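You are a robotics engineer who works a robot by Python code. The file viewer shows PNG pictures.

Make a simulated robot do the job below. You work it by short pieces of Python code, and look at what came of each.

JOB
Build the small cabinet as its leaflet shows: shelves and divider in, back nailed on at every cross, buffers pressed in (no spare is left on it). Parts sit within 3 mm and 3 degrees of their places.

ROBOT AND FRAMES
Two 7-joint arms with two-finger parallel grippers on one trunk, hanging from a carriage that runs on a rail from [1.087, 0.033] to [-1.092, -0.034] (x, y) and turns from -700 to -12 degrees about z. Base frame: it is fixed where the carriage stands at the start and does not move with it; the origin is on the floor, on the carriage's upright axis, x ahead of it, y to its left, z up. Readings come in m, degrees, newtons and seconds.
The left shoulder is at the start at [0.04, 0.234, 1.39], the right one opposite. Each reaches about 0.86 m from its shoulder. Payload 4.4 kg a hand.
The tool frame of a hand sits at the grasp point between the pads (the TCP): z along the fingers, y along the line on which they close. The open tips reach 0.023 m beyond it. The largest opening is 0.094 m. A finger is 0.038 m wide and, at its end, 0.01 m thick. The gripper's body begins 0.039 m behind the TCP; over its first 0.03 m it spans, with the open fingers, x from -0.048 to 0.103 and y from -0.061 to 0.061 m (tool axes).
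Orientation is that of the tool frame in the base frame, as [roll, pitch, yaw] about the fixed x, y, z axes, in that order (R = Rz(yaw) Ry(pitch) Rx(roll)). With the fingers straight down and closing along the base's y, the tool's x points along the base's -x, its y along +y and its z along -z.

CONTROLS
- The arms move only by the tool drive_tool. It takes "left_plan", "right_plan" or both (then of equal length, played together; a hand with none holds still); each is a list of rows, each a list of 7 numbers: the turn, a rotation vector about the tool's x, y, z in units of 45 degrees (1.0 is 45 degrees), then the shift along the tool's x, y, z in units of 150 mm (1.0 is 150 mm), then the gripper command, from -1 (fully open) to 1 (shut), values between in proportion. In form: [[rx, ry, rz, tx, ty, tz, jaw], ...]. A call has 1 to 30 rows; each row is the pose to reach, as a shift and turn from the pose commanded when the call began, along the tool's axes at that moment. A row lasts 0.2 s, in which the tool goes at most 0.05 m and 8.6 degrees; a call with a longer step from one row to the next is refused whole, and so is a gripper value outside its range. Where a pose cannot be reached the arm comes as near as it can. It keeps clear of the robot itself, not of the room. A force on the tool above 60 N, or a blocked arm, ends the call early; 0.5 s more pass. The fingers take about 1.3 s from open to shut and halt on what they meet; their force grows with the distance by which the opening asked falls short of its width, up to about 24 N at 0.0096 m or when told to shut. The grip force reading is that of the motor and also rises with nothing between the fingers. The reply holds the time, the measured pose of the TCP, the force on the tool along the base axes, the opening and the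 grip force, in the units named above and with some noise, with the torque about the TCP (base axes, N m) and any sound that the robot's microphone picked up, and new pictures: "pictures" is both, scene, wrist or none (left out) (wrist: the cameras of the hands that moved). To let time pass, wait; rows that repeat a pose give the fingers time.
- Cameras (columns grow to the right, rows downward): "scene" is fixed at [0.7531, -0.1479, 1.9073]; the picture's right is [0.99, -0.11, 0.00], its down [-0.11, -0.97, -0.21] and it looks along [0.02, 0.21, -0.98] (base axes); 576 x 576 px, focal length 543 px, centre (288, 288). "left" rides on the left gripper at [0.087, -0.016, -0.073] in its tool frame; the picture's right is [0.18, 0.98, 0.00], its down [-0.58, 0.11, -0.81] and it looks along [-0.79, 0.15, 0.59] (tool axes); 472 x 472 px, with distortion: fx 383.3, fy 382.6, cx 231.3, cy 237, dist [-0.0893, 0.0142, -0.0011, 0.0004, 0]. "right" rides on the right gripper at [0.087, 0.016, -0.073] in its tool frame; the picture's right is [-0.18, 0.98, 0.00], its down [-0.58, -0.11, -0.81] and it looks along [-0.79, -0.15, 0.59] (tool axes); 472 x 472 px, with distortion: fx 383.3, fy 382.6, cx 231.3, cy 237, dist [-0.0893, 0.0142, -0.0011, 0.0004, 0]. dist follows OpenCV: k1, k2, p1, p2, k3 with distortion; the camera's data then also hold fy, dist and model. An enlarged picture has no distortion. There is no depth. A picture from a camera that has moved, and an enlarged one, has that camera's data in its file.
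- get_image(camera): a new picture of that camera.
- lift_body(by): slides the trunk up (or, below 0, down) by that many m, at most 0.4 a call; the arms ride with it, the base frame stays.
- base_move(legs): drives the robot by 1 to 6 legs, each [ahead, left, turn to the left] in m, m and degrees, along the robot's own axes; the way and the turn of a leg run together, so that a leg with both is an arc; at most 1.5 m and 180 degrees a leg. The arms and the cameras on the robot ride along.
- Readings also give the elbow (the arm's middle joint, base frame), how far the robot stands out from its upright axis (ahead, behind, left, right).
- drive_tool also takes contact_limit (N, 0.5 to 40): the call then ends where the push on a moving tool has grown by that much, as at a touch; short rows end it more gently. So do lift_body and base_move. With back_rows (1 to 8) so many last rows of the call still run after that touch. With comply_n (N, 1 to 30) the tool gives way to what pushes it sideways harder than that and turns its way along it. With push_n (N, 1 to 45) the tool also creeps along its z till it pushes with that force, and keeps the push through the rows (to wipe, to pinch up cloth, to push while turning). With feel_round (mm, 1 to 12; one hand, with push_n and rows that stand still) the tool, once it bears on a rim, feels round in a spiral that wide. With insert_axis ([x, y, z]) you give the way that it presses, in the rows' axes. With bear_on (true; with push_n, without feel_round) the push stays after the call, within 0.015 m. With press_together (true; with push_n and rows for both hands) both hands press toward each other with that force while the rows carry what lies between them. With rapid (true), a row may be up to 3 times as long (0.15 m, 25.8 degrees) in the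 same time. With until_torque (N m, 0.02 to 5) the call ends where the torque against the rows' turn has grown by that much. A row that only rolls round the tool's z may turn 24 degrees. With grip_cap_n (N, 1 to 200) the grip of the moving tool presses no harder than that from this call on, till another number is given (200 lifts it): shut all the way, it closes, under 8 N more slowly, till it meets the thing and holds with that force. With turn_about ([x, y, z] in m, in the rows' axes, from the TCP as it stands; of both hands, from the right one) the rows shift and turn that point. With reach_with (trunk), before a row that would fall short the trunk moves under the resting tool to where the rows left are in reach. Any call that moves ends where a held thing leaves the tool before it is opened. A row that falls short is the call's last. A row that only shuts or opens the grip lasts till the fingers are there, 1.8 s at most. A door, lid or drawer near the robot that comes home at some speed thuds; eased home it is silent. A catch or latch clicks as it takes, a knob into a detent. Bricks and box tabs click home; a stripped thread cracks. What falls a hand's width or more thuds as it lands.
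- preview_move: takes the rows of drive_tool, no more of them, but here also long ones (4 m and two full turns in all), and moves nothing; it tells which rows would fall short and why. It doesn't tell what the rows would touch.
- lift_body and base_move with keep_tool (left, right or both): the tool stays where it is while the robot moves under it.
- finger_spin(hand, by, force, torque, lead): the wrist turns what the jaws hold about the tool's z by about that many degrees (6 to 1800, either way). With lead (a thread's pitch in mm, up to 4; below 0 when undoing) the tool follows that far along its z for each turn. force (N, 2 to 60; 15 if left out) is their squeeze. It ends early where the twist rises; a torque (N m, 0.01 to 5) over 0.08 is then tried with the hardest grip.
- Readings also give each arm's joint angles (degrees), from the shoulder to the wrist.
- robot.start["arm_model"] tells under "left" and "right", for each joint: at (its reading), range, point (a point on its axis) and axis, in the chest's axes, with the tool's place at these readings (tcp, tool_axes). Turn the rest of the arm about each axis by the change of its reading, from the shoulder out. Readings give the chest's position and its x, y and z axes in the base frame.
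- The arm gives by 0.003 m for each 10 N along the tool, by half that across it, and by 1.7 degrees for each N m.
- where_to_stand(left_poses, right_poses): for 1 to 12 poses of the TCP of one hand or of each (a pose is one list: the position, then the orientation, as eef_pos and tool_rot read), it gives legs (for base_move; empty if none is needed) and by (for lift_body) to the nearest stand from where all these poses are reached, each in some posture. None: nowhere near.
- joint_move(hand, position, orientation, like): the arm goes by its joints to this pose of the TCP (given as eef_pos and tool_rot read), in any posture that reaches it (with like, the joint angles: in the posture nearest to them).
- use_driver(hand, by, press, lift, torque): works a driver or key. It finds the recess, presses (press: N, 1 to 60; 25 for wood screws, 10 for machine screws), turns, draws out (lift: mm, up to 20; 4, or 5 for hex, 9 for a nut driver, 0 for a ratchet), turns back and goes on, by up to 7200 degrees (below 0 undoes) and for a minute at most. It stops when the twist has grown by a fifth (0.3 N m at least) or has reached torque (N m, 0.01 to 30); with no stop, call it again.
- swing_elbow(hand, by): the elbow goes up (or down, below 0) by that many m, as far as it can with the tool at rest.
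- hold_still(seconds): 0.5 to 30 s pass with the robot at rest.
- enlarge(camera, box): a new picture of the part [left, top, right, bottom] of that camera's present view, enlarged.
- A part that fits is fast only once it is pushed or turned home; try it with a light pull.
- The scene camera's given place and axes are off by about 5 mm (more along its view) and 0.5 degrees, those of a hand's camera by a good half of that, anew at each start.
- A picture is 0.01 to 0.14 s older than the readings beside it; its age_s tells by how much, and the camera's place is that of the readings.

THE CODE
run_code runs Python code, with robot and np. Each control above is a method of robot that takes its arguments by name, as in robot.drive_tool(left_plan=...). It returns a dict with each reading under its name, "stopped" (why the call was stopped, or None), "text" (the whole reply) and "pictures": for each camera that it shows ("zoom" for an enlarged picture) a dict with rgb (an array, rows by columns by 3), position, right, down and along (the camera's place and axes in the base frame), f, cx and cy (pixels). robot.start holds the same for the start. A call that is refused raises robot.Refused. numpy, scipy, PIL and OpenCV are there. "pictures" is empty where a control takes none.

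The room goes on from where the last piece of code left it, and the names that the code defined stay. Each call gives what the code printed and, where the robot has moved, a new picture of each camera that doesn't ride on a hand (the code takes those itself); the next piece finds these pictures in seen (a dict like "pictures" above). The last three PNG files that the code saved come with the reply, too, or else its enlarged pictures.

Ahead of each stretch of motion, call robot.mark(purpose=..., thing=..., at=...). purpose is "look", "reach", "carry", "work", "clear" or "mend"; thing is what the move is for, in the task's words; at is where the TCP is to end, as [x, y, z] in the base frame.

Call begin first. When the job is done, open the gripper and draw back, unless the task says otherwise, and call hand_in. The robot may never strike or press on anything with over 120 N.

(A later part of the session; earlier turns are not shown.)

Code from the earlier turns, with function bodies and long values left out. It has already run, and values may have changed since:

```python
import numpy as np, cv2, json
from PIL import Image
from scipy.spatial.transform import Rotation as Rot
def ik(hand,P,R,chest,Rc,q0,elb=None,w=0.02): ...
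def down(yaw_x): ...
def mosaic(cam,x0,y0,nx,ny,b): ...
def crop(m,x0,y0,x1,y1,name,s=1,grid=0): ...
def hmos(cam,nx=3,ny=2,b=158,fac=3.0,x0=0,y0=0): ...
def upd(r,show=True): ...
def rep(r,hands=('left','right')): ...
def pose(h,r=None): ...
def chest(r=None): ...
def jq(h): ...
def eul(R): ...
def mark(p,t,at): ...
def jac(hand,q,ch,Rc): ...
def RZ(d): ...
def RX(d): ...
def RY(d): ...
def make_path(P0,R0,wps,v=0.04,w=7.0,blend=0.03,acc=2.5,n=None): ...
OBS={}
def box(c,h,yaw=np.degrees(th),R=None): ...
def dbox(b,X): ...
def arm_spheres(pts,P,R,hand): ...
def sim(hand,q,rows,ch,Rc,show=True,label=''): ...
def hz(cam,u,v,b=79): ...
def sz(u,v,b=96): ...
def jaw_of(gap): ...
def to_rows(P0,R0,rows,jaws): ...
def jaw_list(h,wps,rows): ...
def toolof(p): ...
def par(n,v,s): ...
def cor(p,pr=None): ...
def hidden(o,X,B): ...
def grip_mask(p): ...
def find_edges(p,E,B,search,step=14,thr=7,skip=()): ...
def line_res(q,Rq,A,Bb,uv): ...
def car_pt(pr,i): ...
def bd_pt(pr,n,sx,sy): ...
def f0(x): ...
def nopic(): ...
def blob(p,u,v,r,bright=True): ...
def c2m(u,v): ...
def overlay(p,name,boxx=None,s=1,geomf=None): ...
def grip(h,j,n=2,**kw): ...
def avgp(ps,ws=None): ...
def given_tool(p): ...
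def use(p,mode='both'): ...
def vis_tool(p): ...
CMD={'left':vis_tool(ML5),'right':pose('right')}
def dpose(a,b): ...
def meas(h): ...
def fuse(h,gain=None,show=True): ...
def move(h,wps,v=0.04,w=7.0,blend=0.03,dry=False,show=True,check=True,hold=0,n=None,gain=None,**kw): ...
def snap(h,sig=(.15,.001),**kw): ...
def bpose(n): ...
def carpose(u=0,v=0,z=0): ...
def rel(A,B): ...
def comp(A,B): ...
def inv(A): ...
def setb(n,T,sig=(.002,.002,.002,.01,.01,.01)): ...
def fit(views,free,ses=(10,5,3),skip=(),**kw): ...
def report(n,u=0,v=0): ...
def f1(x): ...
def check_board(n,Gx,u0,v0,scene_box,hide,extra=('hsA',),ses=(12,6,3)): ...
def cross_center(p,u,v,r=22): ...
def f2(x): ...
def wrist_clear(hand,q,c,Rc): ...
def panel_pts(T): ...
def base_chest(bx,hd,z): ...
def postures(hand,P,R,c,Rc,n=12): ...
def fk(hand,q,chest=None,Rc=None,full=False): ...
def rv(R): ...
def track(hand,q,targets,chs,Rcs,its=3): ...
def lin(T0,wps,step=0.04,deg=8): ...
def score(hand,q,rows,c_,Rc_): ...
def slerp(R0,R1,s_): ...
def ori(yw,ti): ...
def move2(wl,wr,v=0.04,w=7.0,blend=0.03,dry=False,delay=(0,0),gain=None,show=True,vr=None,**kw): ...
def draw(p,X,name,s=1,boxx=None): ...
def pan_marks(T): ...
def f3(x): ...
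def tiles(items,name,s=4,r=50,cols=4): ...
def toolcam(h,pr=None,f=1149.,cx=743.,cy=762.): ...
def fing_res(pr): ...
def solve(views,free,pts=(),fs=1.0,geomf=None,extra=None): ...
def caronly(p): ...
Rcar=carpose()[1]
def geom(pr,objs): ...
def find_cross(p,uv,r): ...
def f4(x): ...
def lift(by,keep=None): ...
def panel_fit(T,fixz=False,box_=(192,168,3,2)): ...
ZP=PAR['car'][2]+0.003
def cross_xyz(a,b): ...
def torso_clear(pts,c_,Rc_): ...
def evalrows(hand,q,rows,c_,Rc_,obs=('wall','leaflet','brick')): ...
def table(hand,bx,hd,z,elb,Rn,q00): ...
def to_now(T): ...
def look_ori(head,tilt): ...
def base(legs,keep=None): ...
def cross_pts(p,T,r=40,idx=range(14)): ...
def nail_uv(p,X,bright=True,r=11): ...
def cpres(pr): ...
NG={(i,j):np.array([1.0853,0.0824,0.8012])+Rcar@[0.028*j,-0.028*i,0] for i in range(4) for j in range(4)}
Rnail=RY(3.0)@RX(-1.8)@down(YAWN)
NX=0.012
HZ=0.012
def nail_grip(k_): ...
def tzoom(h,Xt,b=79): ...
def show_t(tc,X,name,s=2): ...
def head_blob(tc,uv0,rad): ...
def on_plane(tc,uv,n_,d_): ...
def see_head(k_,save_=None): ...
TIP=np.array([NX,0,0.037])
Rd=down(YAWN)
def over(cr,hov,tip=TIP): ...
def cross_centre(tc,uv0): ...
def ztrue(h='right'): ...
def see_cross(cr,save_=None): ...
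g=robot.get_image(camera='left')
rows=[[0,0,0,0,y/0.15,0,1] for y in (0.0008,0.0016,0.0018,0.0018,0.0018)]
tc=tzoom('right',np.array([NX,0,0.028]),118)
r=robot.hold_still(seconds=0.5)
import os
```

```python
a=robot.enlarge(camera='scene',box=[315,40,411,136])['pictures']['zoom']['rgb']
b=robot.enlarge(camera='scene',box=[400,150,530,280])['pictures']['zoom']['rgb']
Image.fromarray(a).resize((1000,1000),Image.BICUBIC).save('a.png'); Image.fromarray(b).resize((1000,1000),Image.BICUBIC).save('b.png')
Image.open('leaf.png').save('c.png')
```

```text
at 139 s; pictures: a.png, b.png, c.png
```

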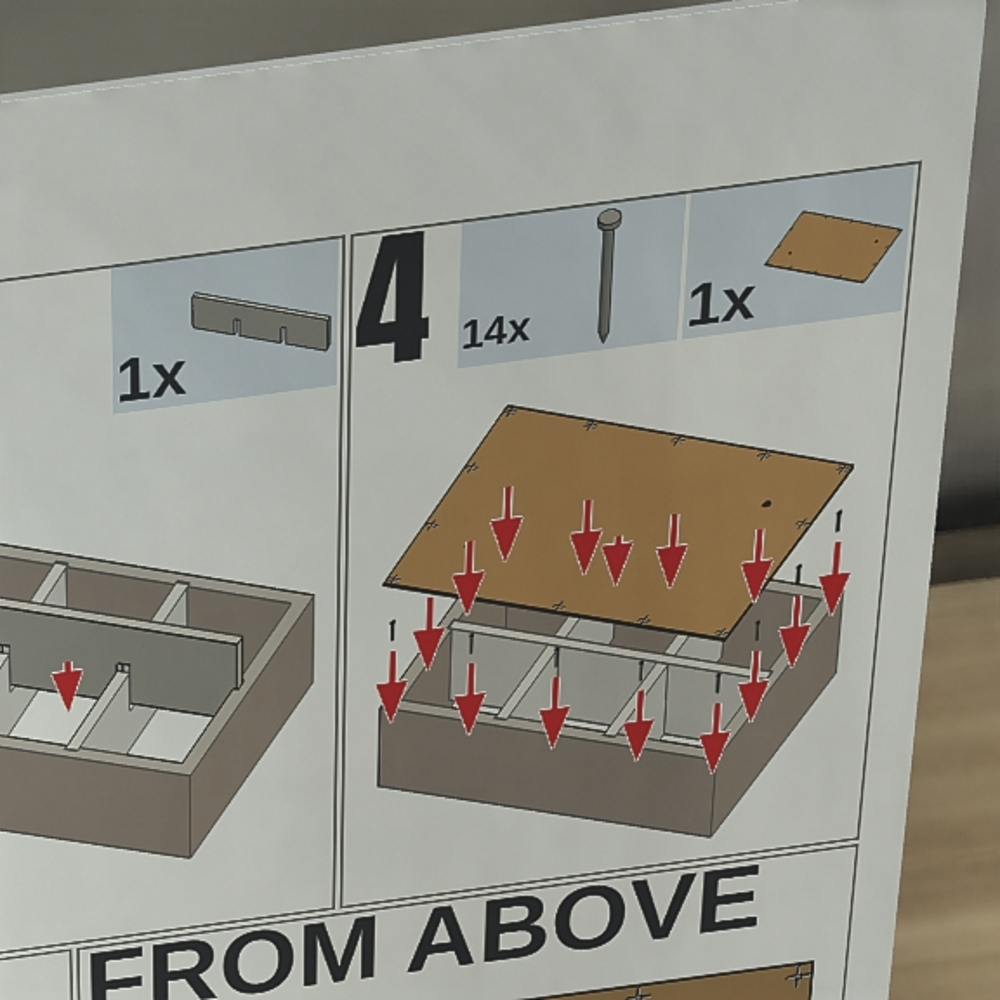

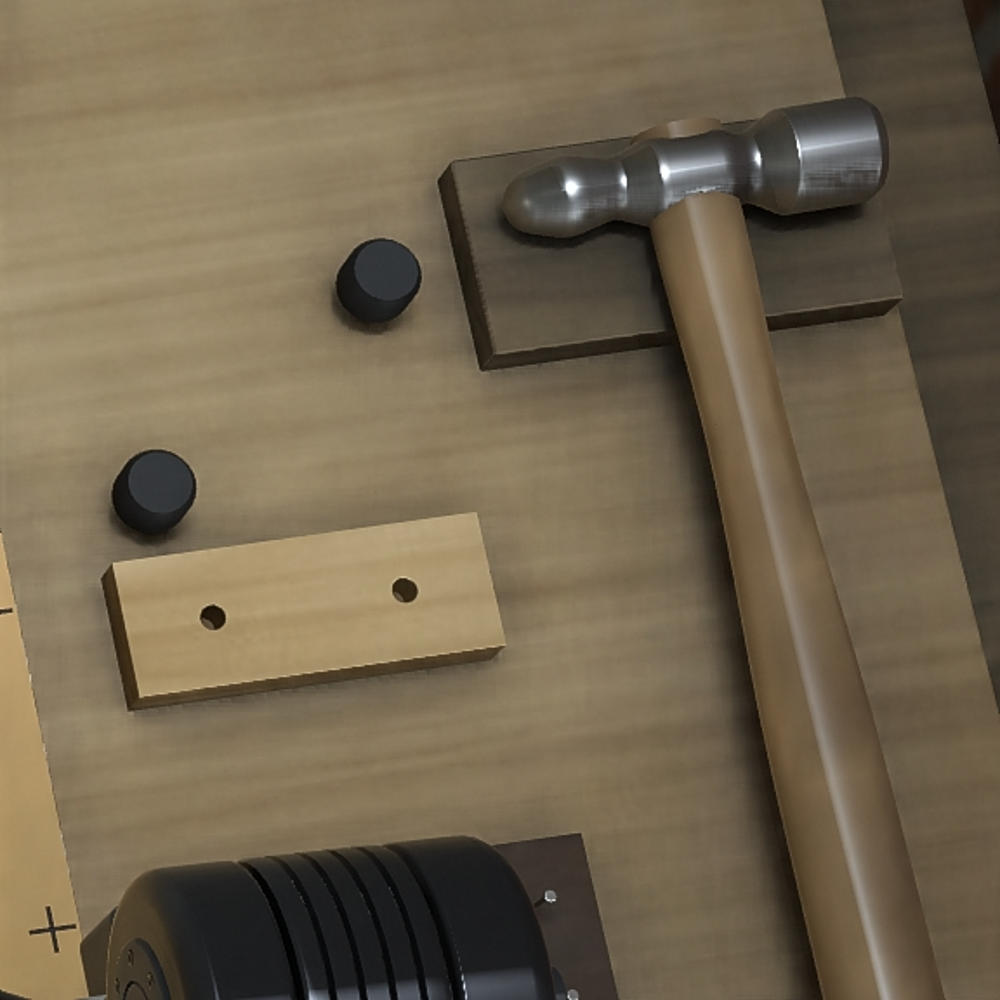

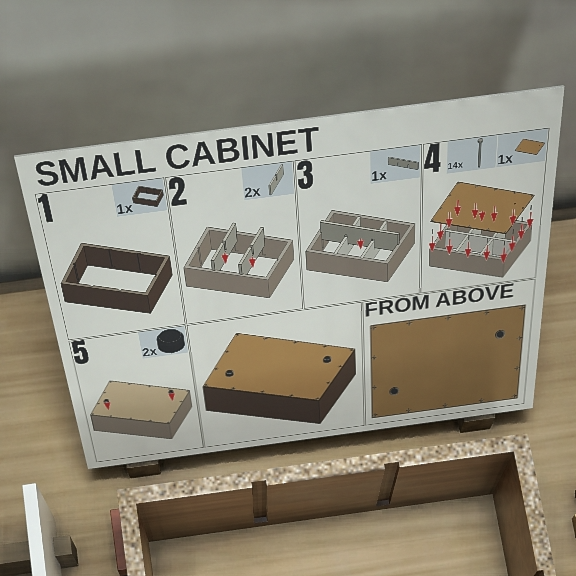

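```python
mark('work','nail',[1.012,0.0055,0.918])
rows=[[0,0,0,0,y/0.15,z/0.15,1] for y,z in ((-0.0006,-0.003),(-0.0013,-0.006),(-0.0019,-0.0095),(-0.0019,-0.0095),(-0.0019,-0.0095))]
r=robot.drive_tool(right_plan=rows,pictures='none'); upd(r,False); rep(r,['right'])
tc=tzoom('right',np.array([NX,0,0.022]),118); show_t(tc,[TIP,[NX,0,HZ]],'a.png')
```

```text
t=140.5 stopped=None base=[0.6417, 0.0219, 42.7] chest_z=1.4904
 right: p=[1.0125, 0.0038, 0.9175] rot=[180.0, 0.1, -88.2] F=[-0.9, 1.7, 2.7] T=[0.01, 0.03, -0.03] gap=0.0023 grip=24.3 q=[-3.0, 43.6, -45.9, 106.7, 27.6, -72.4, -2.1] elb=[0.9948, -0.3001, 1.2039]
 extra: {'left_mean force': [-0.21, 0.11, -0.54], 'right_mean force': [-0.07, 0.39, 2.4], "right joints allow a turn about the tool's z of": [200.0, -230.0]}
at 141 s; pictures: scene, a.png
```

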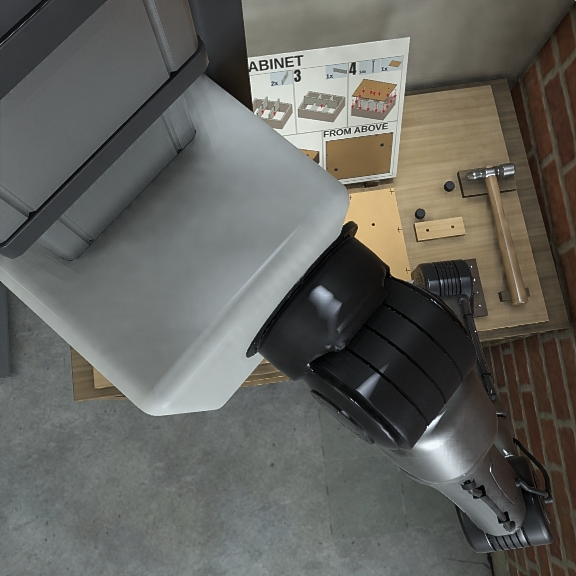

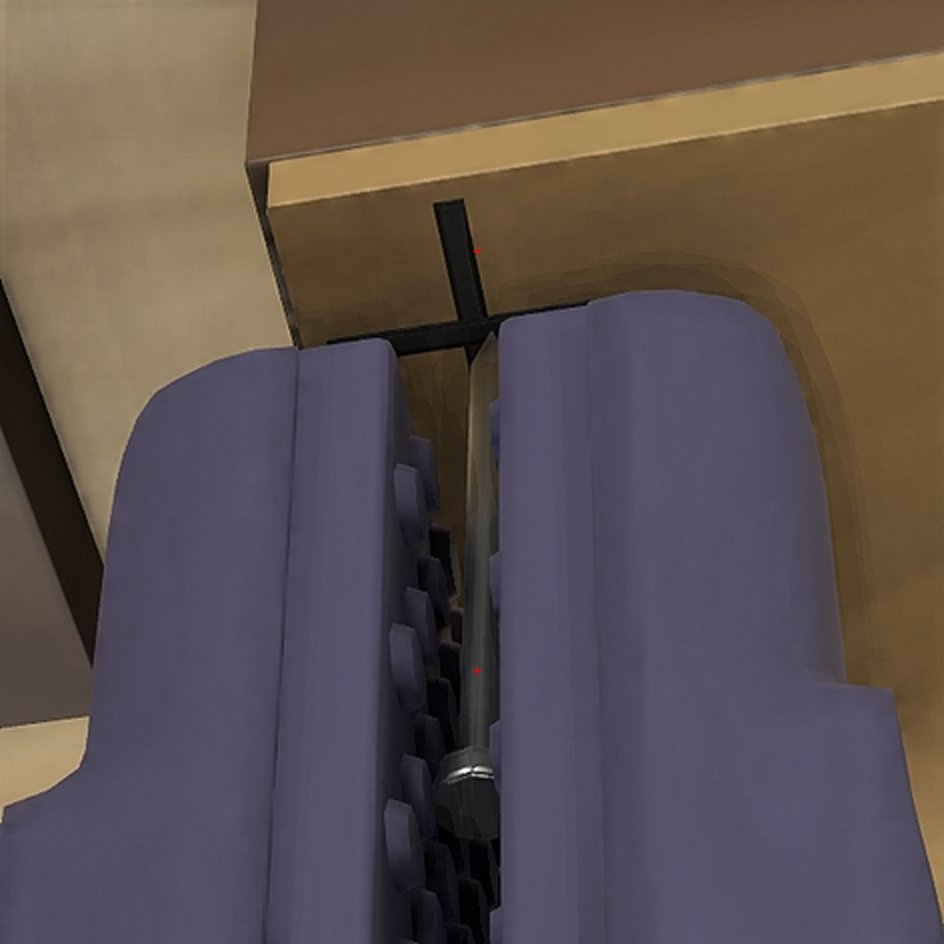

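```python
rows=[[0,0,0,0,0,z/0.15,1] for z in (-0.001,-0.002,-0.002,-0.002,-0.002)]
r=robot.drive_tool(right_plan=rows,pictures='none'); upd(r,False); rep(r,['right'])
tc=tzoom('right',np.array([NX,0,0.022]),118); show_t(tc,[TIP,[NX,0,HZ]],'a.png')
```

```text
t=141.6 stopped=None base=[0.6417, 0.0219, 42.7] chest_z=1.4905
 right: p=[1.0133, 0.0048, 0.919] rot=[180.0, 0.1, -88.2] F=[-0.3, 0.5, -0.2] T=[0.0, -0.02, -0.04] gap=0.0023 grip=24.2 q=[-3.0, 43.7, -45.8, 107.1, 27.7, -72.7, -2.0] elb=[0.9948, -0.3001, 1.2039]
 extra: {'left_mean force': [-0.54, 0.16, -0.1], 'right_mean force': [0.1, 0.15, -0.21], "right joints allow a turn about the tool's z of": [200.0, -230.0]}
at 142 s; pictures: scene, a.png
```

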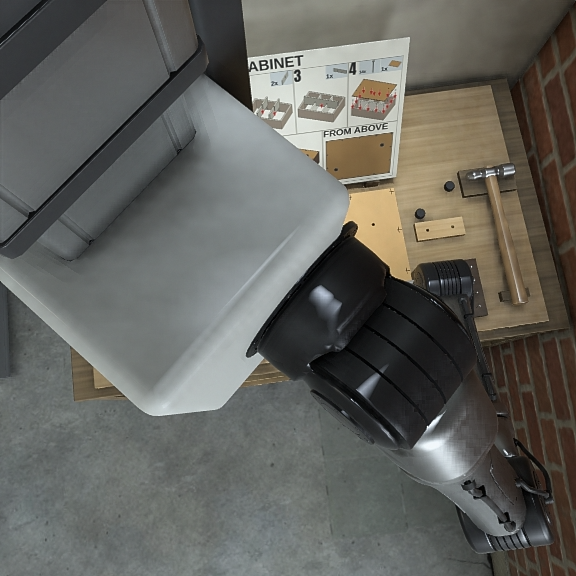

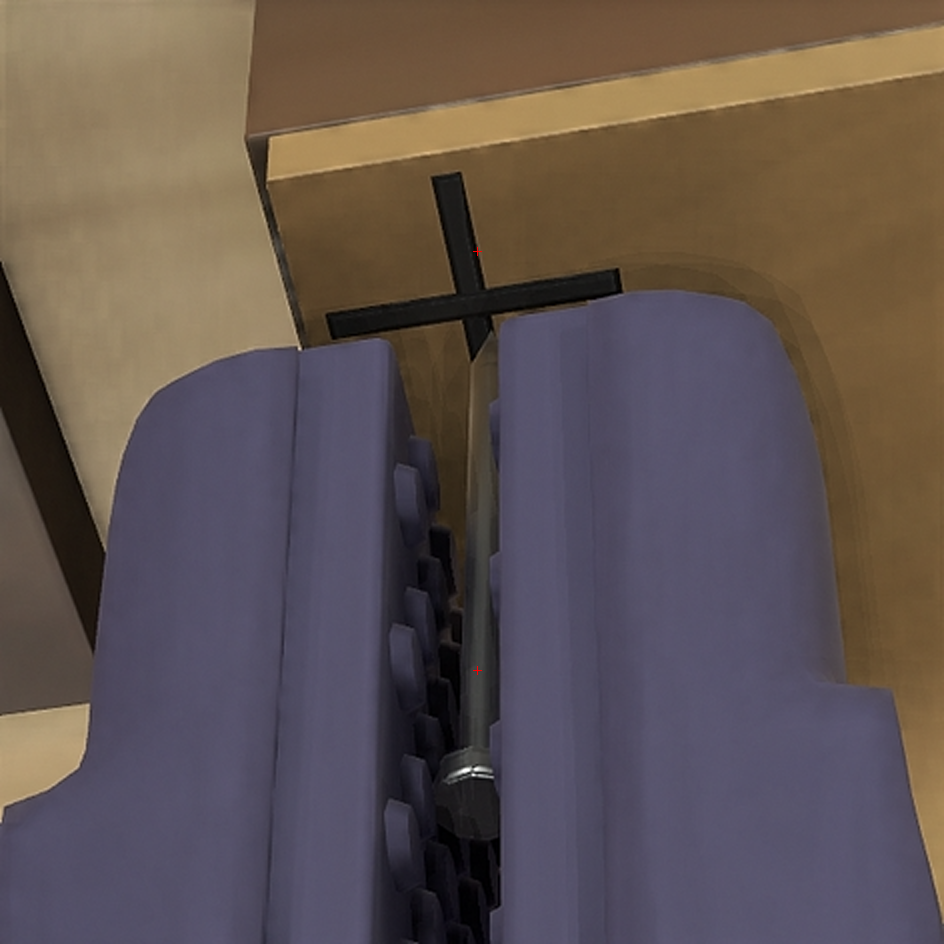

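```python
a,b,c_=meas('right'); CMD['right']=avgp([a,b,c_]); P,R=CMD['right']; print(P,eul(R))
def uvp(u,v): return ((u+.5)/2-.5,(v+.5)/2-.5)
print('cross',on_plane(tc,uvp(474,304),R[2],ZP-P[2])*1000, 'panel z in tool',(P[2]-ZP)*1000)
for z in (0.030,0.031,0.032): print('tip',on_plane(tc,uvp(493,333),np.array([0,0,1.]),z)*1000)
for z in (0.005,0.006,0.007): print('head',on_plane(tc,uvp(470,803),np.array([0,0,1.]),z)*1000)
print('head y=0',on_plane(tc,uvp(470,803),np.array([0,1.,0]),0)*1000)
t1=tzoom('right',np.array([NX,0,0.006]),79); 
im=np.clip((t1['rgb']/255.)**0.6*255,0,255).astype(np.uint8); Image.fromarray(im).resize((944,944),Image.BICUBIC).save('a.png')
Image.fromarray(robot.get_image(camera='right')['pictures']['right']['rgb']).resize((944,944),Image.BICUBIC).save('b.png')
t2=hz('left',285,200,160); Image.fromarray(t2['rgb']).resize((944,944),Image.BICUBIC).save('c.png')
```

```text
[1.0127 0.0055 0.919 ] [179.96938600808926, 0.13140511472879077, -88.27194296956883]
cross [11.7414 -0.1704 33.838 ] panel z in tool 33.86496869574995
tip [13.0214  0.8284 30.    ]
tip [12.2943  0.702  31.    ]
tip [11.5672  0.5756 32.    ]
head [12.3112 -0.1697  5.    ]
head [11.3301 -0.3521  6.    ]
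head [10.3489 -0.5344  7.    ]
head y=0 [13.2246  0.      4.0691]
at 142 s; pictures: a.png, b.png, c.png
```

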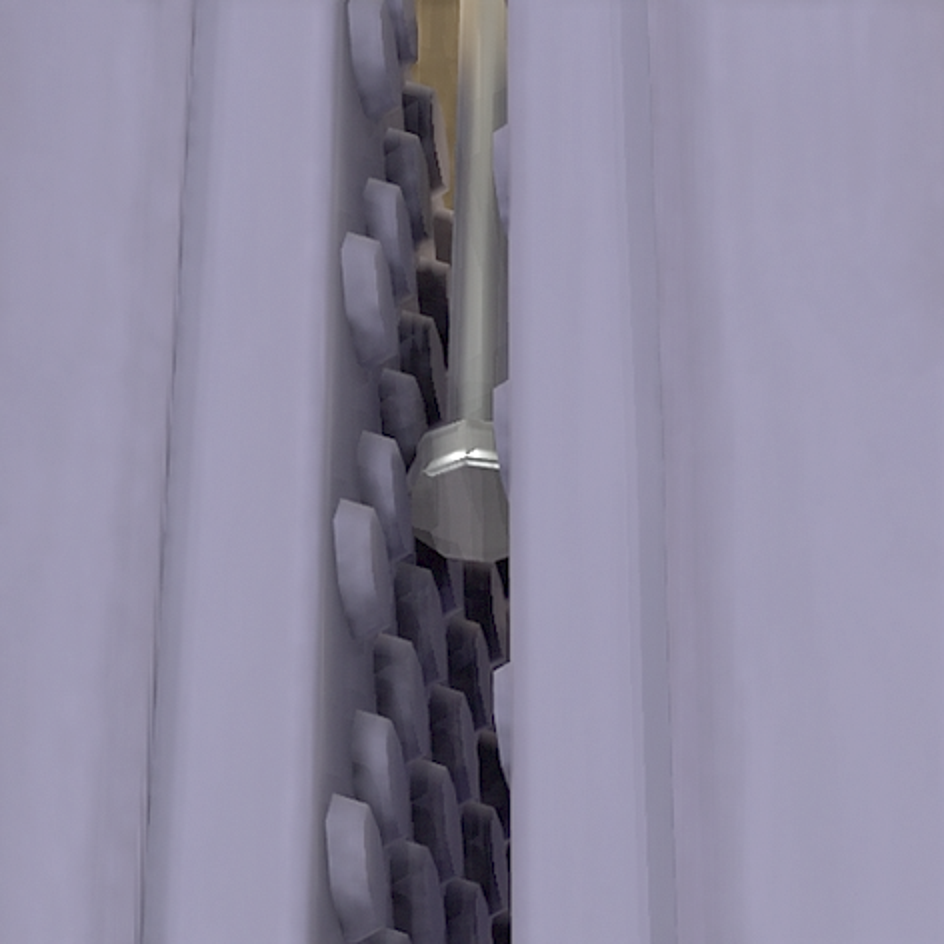

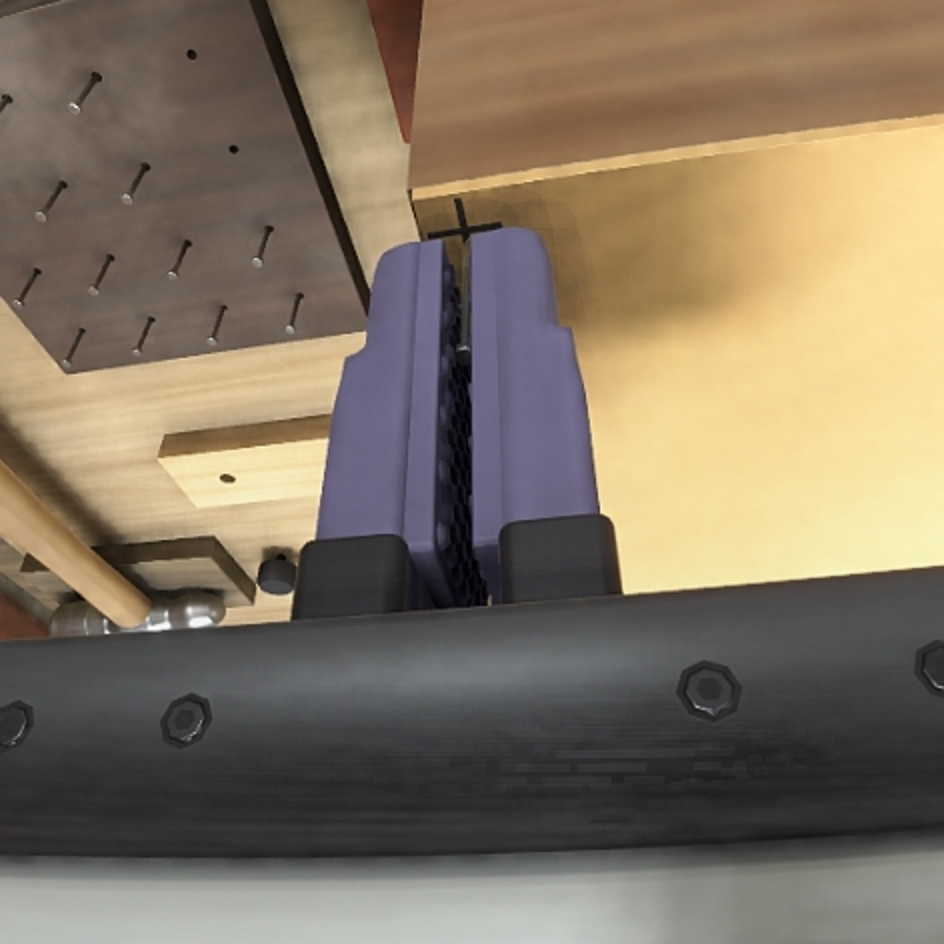

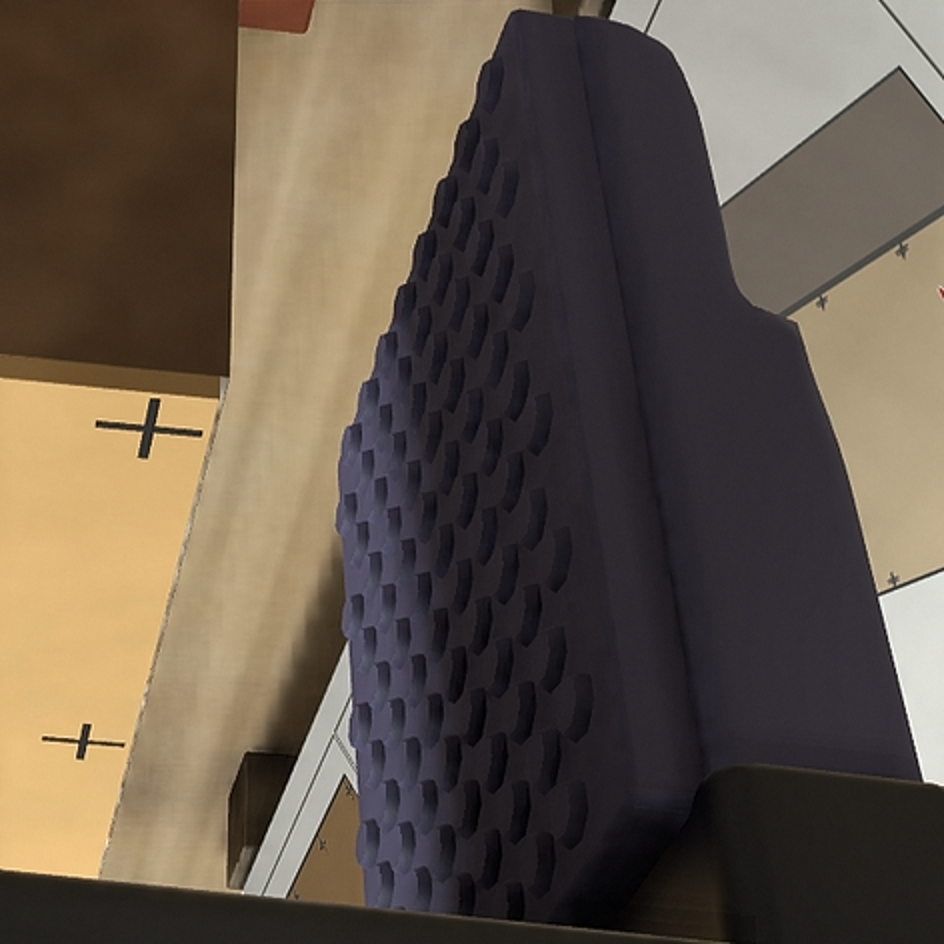

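```python
print(OBS.keys())
MR9=snap('right'); pc=cor(MR9)
k=[(i,j) for i in range(4) for j in range(4)]
H0={k_:NG[k_]-Rnail[:,2]*-1*0.0167 for k_ in k}
draw(pc,[H0[k_] for k_ in k]+[NG[k_] for k_ in k],'a.png',1)
im=Image.open('a.png'); im.crop((0,0,800,800)).resize((1200,1200)).save('a.png')
```

```text
dict_keys(['wall', 'brick', 'bench', 'leaflet', 'carcass'])
at 142 s; pictures: a.png
```

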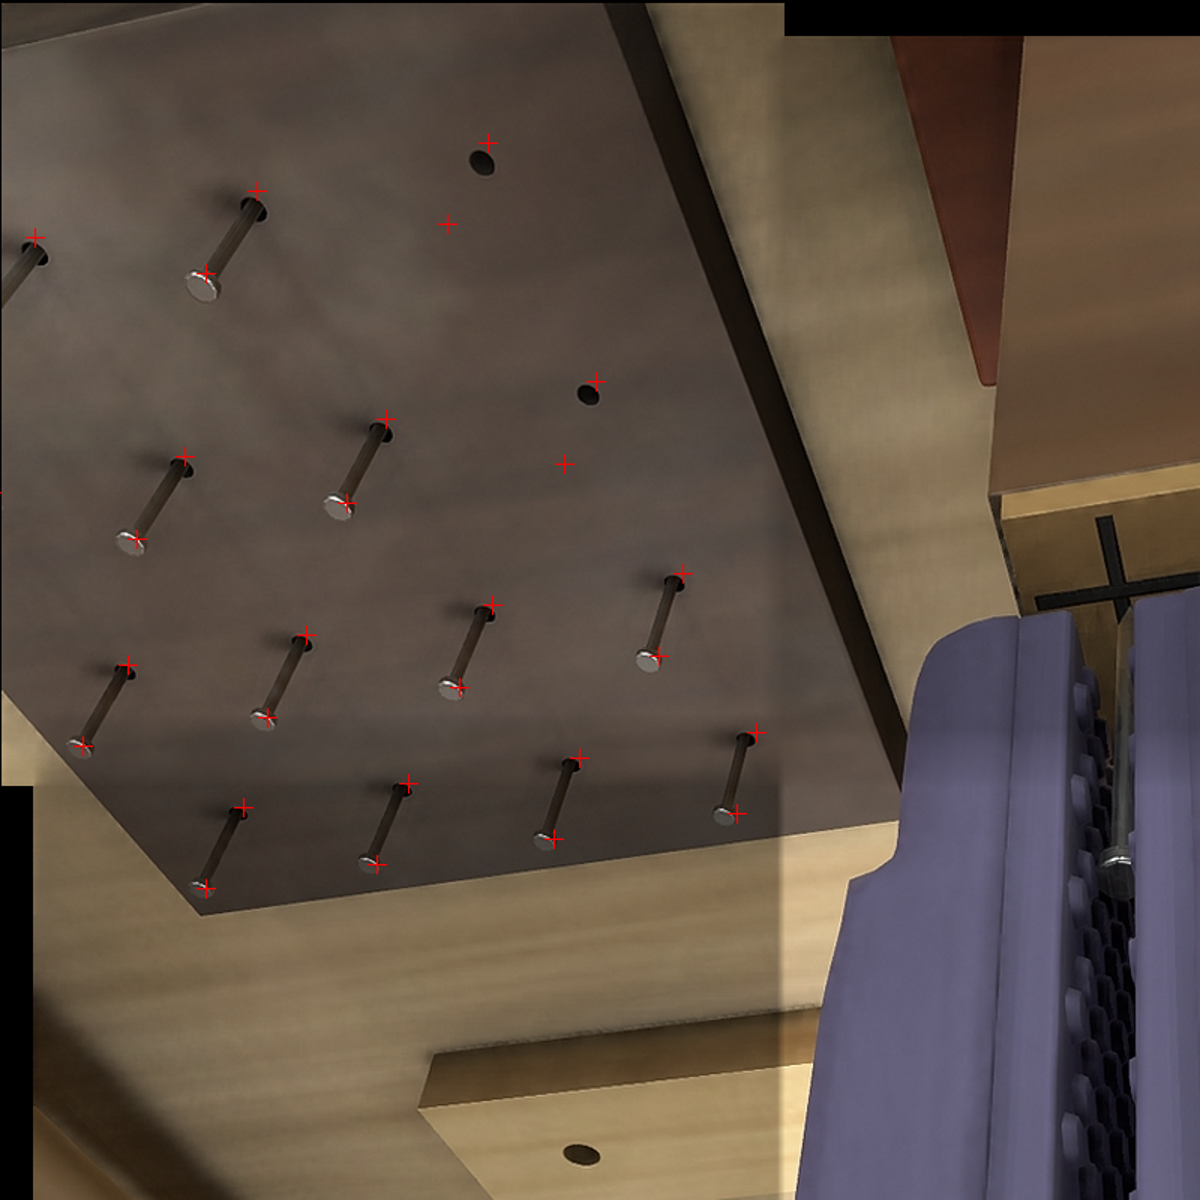

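```python
Rb=Rot.from_rotvec(Rcar[:,1]*np.radians(1.5)).as_matrix()@Rd; print(Rb[:,2])
TIP2=np.array([0.0119,0.0006,0.0315]); ZB=0.7845
hole=H0[(3,0)].copy(); hole[2]=ZB
Pt=hole-Rb@TIP2
mark('mend','nail',Pt+[0,0,-0.006])
P,R=CMD['right']
r=move('right',[(P+[0,0,0.012],Rd),(np.r_[Pt[0]+0.004,Pt[1],0.932],Rb),(Pt+[0.001,0,0.04],Rb),(Pt+[0,0,0.008],Rb)],v=0.028,blend=0.012,pictures='none')
z=ztrue(); P,R=CMD['right']; CMD['right']=(np.r_[P[:2],z],R); P,R=CMD['right']
Xh=R.T@(hole-P); print(Xh); tc=tzoom('right',(Xh+TIP2)/2,100); 
tc['rgb']=np.clip((tc['rgb']/255.)**0.7*255,0,255).astype(np.uint8); show_t(tc,[Xh,TIP2],'a.png')
```

```text
[-0.0262 -0.0008 -0.9997]
sim 10 rows q [  5.  36. -46.  78.  36. -59. -19.] elb [ 1.003 -0.238  1.179] err 0.0 0.0 margin 36.0 j 4 {'carcass': (0.017, 'body')}
t=143.9 stopped=None base=[0.6417, 0.0219, 42.7] chest_z=1.4906
 right: p=[1.0868, 0.0091, 0.823] rot=[178.6, 0.0, -88.1] F=[0.6, 0.5, -0.3] T=[0.0, 0.0, 0.02] gap=0.0023 grip=23.7 q=[5.5, 36.1, -46.4, 77.3, 35.5, -58.7, -18.7] elb=[1.0035, -0.2334, 1.1792]
 extra: {"right joints allow a turn about the tool's z of": [250.0, -210.0]}
  vs cmd: tcp [-1.3 -0.8 -1. ] [ 0.   -0.1   0.07] cam [ 0.8  1.2 -1.2] [ 0.08 -0.06 -0.18] fk [-1.   1.6 -1.2] [-0.01 -0.03  0.11]
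[0.012  0.0003 0.0385]
at 144 s; pictures: scene, a.png
```

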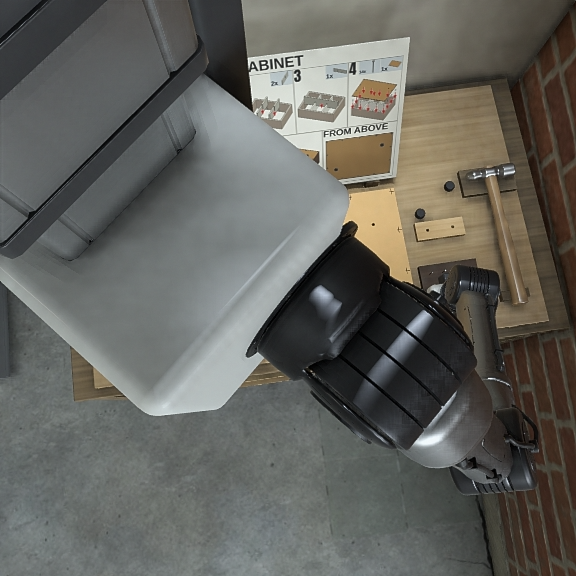

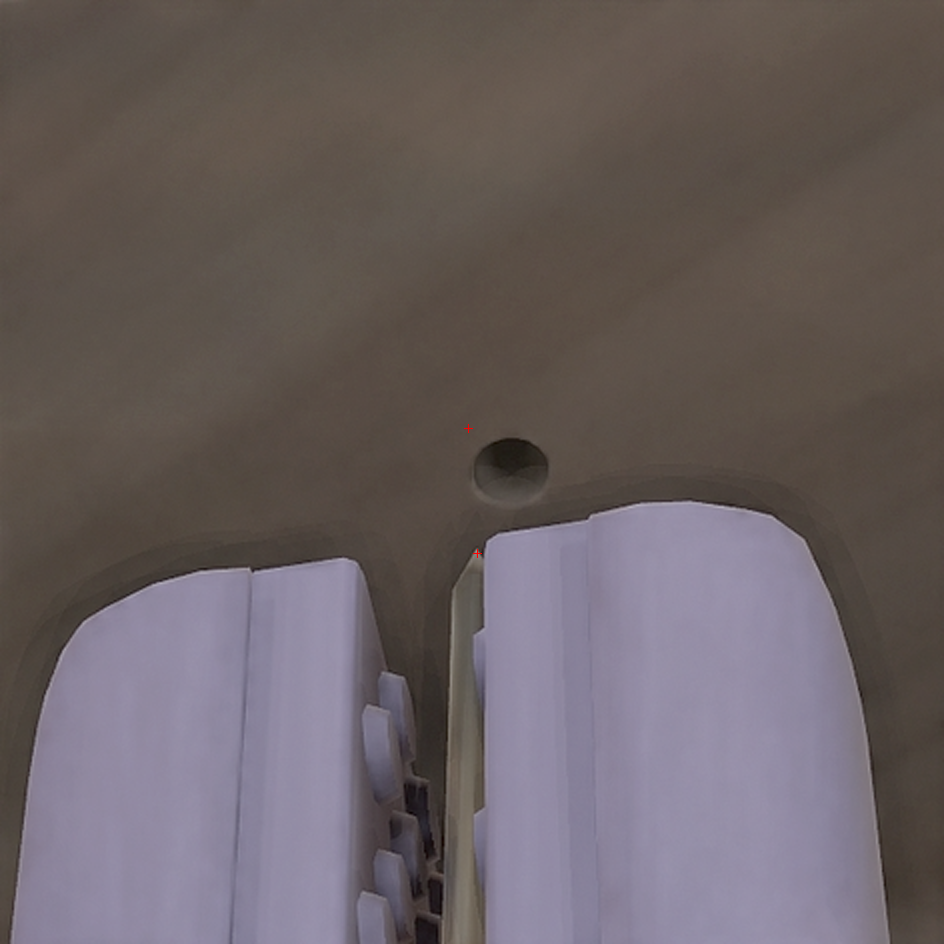

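```python
X=on_plane(tc,uvp(511,472),R[2],ZB-P[2]); print(X*1000)
d=X-TIP2; d[2]-=0.001; d[:2]*=0.75; print(d)
r=move('right',[(P+R@d,R)],n=3,check=False,pictures='none')
tc=tzoom('right',TIP2,79); tc['rgb']=np.clip((tc['rgb']/255.)**0.7*255,0,255).astype(np.uint8); show_t(tc,[TIP2],'a.png')
```

```text
[ 9.9705  1.4995 38.5189]
[-0.0014  0.0007  0.006 ]
t=144.8 stopped=None base=[0.6417, 0.0219, 42.7] chest_z=1.4906
 right: p=[1.0879, 0.0099, 0.8175] rot=[178.7, 0.0, -88.2] F=[-0.5, -1.2, 2.8] T=[0.07, 0.02, 0.02] gap=0.0023 grip=23.6 q=[5.8, 35.5, -46.5, 75.9, 35.5, -58.1, -19.2] elb=[1.0027, -0.2341, 1.1772]
 extra: {"right joints allow a turn about the tool's z of": [250.0, -210.0]}
  vs cmd: tcp [ 0.8 -1.5  0.5] [-0.02 -0.16  0.  ] cam [ 1.1 -0.7  1.7] [ 0.1  -0.03 -0.04] fk [1.1 0.3 1. ] [-0.09 -0.02  0.1 ]
at 145 s; pictures: scene, a.png
```

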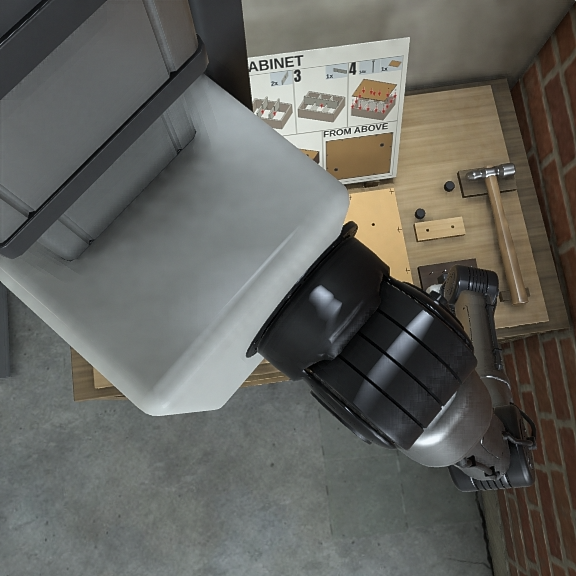

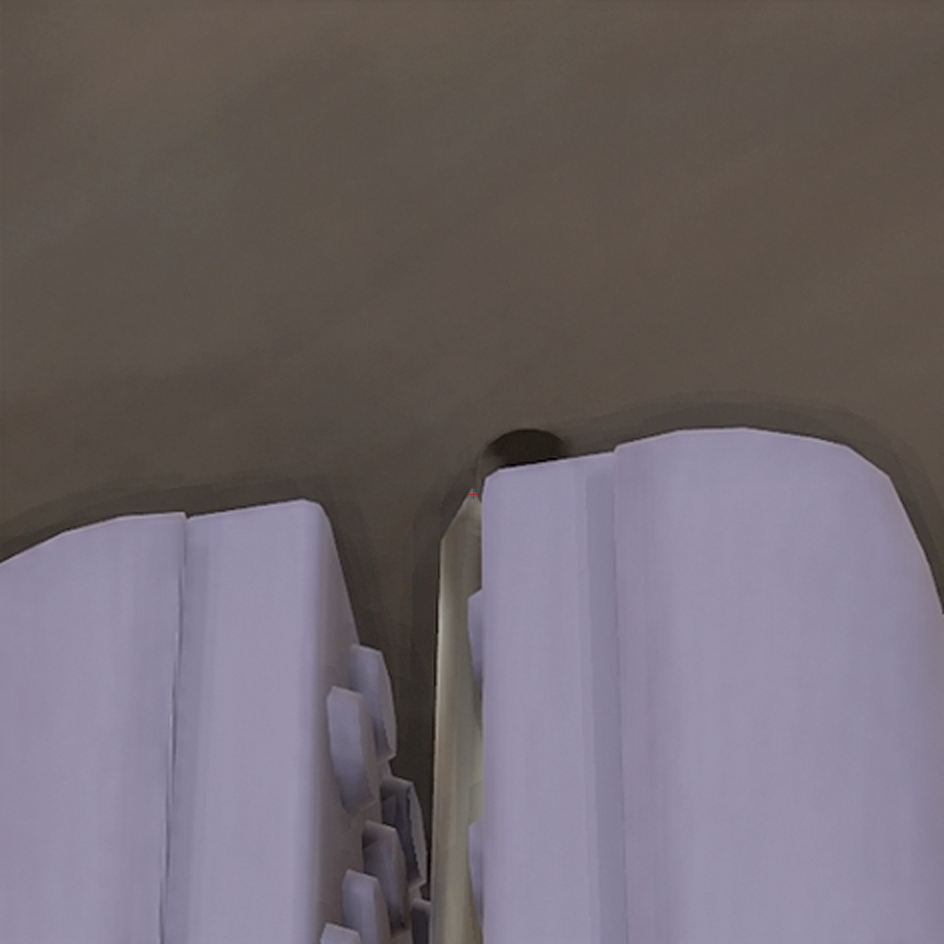

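```python
P,R=CMD['right']
r=move('right',[(P+R@[0,0.0003,-0.0016],R),(P+R@[0,0.0013,-0.0016],R)],n=2,blend=0.0003,check=False,pictures='none',gain=0)
tc=tzoom('right',TIP2,79); tc['rgb']=np.clip((tc['rgb']/255.)**0.7*255,0,255).astype(np.uint8); show_t(tc,[TIP2],'a.png')
```

```text
t=145.4 stopped=None base=[0.6417, 0.0219, 42.7] chest_z=1.4905
 right: p=[1.087, 0.0104, 0.8186] rot=[178.6, 0.0, -88.1] F=[0.9, 0.8, -1.0] T=[0.02, -0.02, 0.0] gap=0.0023 grip=24.2 q=[5.6, 35.6, -46.5, 76.4, 35.3, -58.3, -18.8] elb=[1.0005, -0.2345, 1.1775]
 extra: {"right joints allow a turn about the tool's z of": [250.0, -210.0]}
  vs cmd: tcp [ 0.8 -0.6 -0.4] [-0.03 -0.03  0.11] cam [-1.   1.  -0.4] [ 0.03 -0.06 -0.08] fk [ 0.1  0.9 -0.1] [-0.12  0.02  0.04]
at 145 s; pictures: scene, a.png
```

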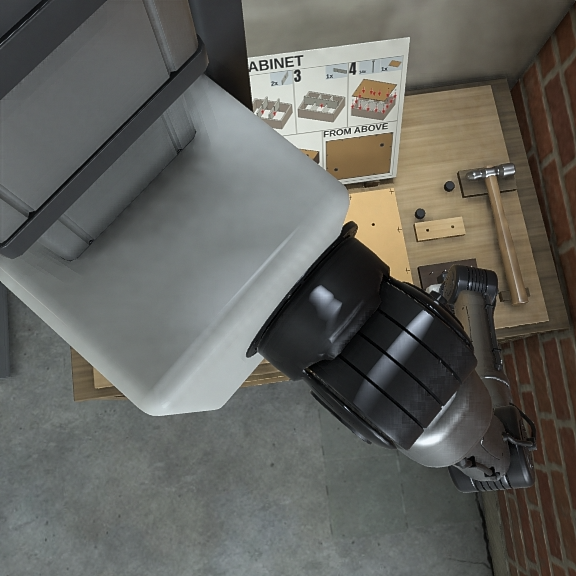

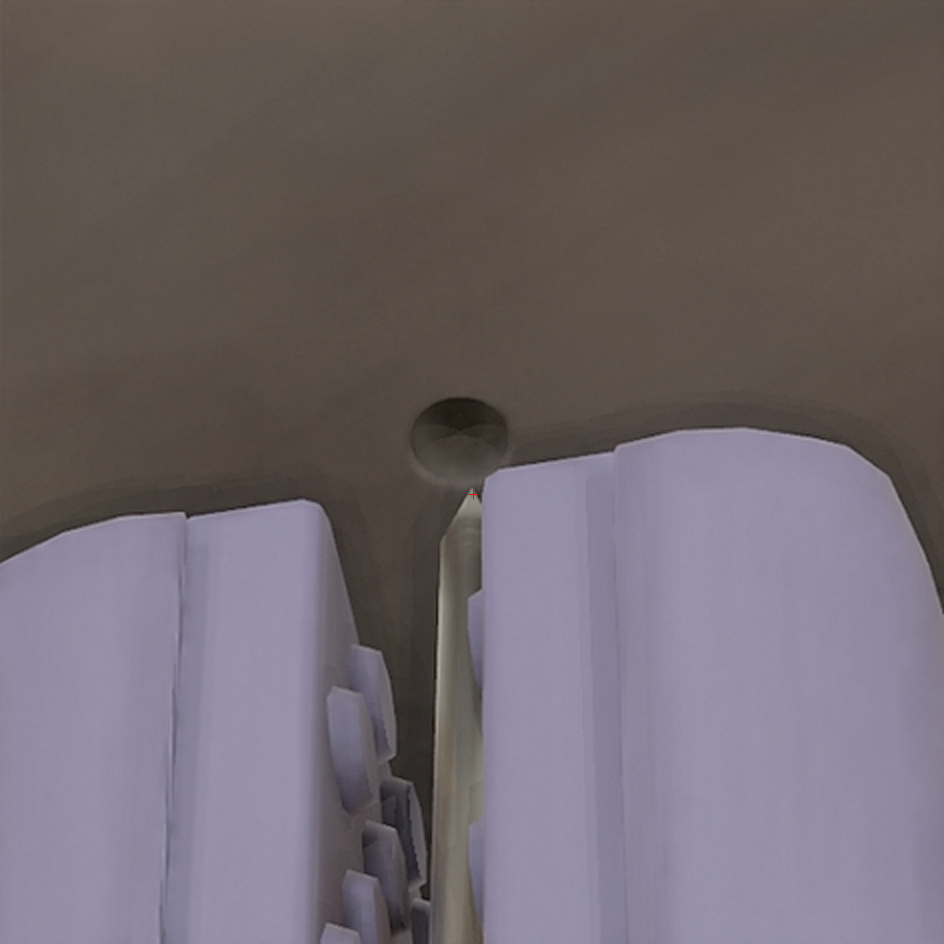

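```python
P,R=CMD['right']
r=move('right',[(P+R@[0.0004,0,0.0012],R),(P+R@[0.0004,0,0.0085],R)],n=5,blend=0.0003,check=False,pictures='none',contact_limit=4,gain=0)
r=robot.hold_still(seconds=0.5); upd(r,False); rep(r,['right'])
tc=tzoom('right',TIP2-[0,0,0.008],118); tc['rgb']=np.clip((tc['rgb']/255.)**0.7*255,0,255).astype(np.uint8); show_t(tc,[TIP2],'a.png')
```

```text
t=146.7 stopped=stopped in row 4 (right hand): the force on the tool changed by as much as was asked; the commanded pose now lies on the row's line, as far along as the tool got base=[0.6417, 0.0219, 42.7] chest_z=1.4905
 right: p=[1.0853, 0.0106, 0.8157] rot=[178.6, 0.0, -88.2] F=[0.7, 0.3, -0.6] T=[-0.02, 0.04, -0.01] gap=0.0023 grip=24.0 q=[5.6, 35.3, -46.6, 75.9, 35.2, -58.0, -18.9] elb=[0.9993, -0.2317, 1.1747]
 extra: {"right joints allow a turn about the tool's z of": [250.0, -210.0], 'stopped in row 4 (right hand)': "the force on the tool changed by as much as was asked; the commanded pose now lies on the row's line, as far along as the tool got"}
  vs cmd: tcp [-0.7  0.   5.2] [-0.03 -0.03  0.01] cam [-0.3 -0.2  6.2] [-0.02 -0.08 -0.04] fk [-1.   1.5  5.8] [-0.12  0.06  0.07]
t=147.2 stopped=None base=[0.6417, 0.0219, 42.7] chest_z=1.4905
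 right: p=[1.0853, 0.0106, 0.8157] rot=[178.6, 0.0, -88.2] F=[0.4, 0.6, 0.4] T=[-0.02, 0.05, 0.01] gap=0.0023 grip=24.3 q=[5.6, 35.3, -46.6, 75.9, 35.2, -58.0, -18.9] elb=[0.9993, -0.2317, 1.1747]
 extra: {'left_mean force': [-0.28, 0.18, 0.06], 'right_mean force': [0.09, 0.21, 0.67]}
at 147 s; pictures: scene, a.png
```

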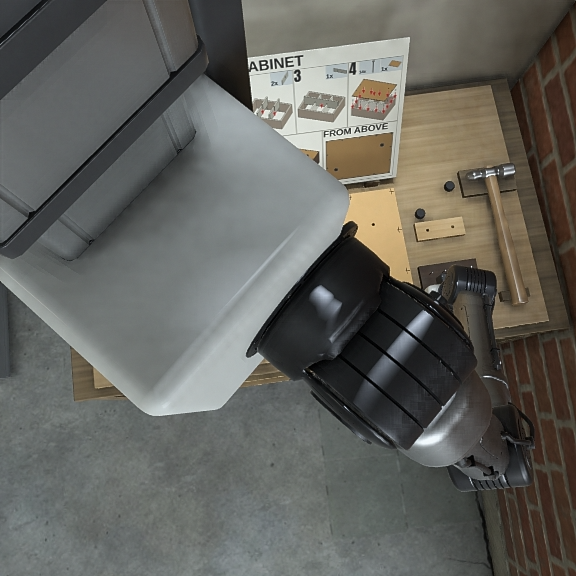

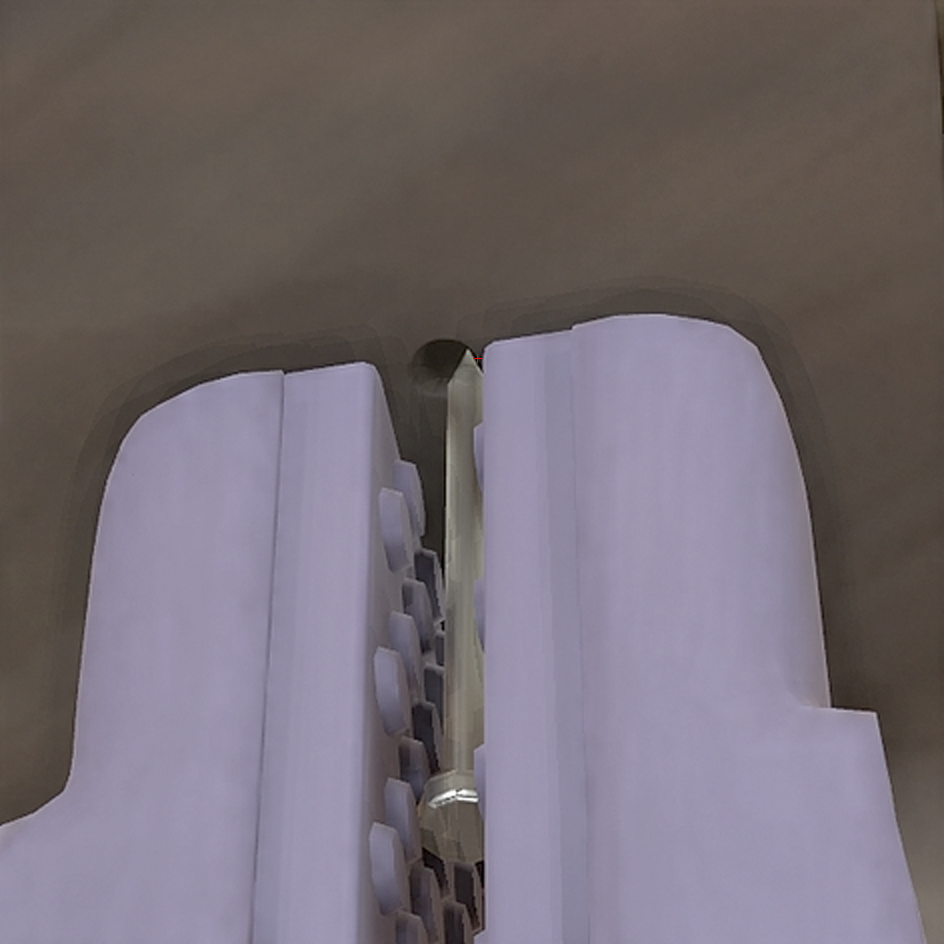

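```python
def nudge(h,d,n=2,show=False,**kw):
    P,R=CMD[h]; return move(h,[(P+R@np.array(d)*0.001,R)],n=n,check=False,pictures='none',gain=0,show=show,**kw)
def look_t(X,b=79,name='a.png',marks=None,g=0.7,h='right'):
    tc=tzoom(h,np.array(X),b); tc['rgb0']=tc['rgb']; tc['rgb']=np.clip((tc['rgb']/255.)**g*255,0,255).astype(np.uint8); show_t(tc,marks if marks is not None else [X],name); return tc
r=nudge('right',[-0.6,-0.7,-0.7],n=2,show=True)
tc=look_t(TIP2)
```

```text
t=147.7 stopped=None base=[0.6417, 0.0219, 42.7] chest_z=1.4905
 right: p=[1.0854, 0.0109, 0.8157] rot=[178.6, -0.1, -88.2] F=[-0.6, -1.8, 0.0] T=[-0.06, 0.01, 0.0] gap=0.0023 grip=23.7 q=[5.7, 35.2, -46.6, 75.8, 35.2, -58.1, -18.9] elb=[0.9993, -0.2317, 1.1747]
 extra: {"right joints allow a turn about the tool's z of": [250.0, -210.0]}
  vs cmd: tcp [-0.8 -0.2 -1.2] [-0.11  0.02  0.03] cam [-0.4 -0.4 -0.2] [-0.08 -0.01 -0.04] fk [-1.1  1.4 -0.6] [-0.15  0.13  0.05]
at 148 s; pictures: scene, a.png
```

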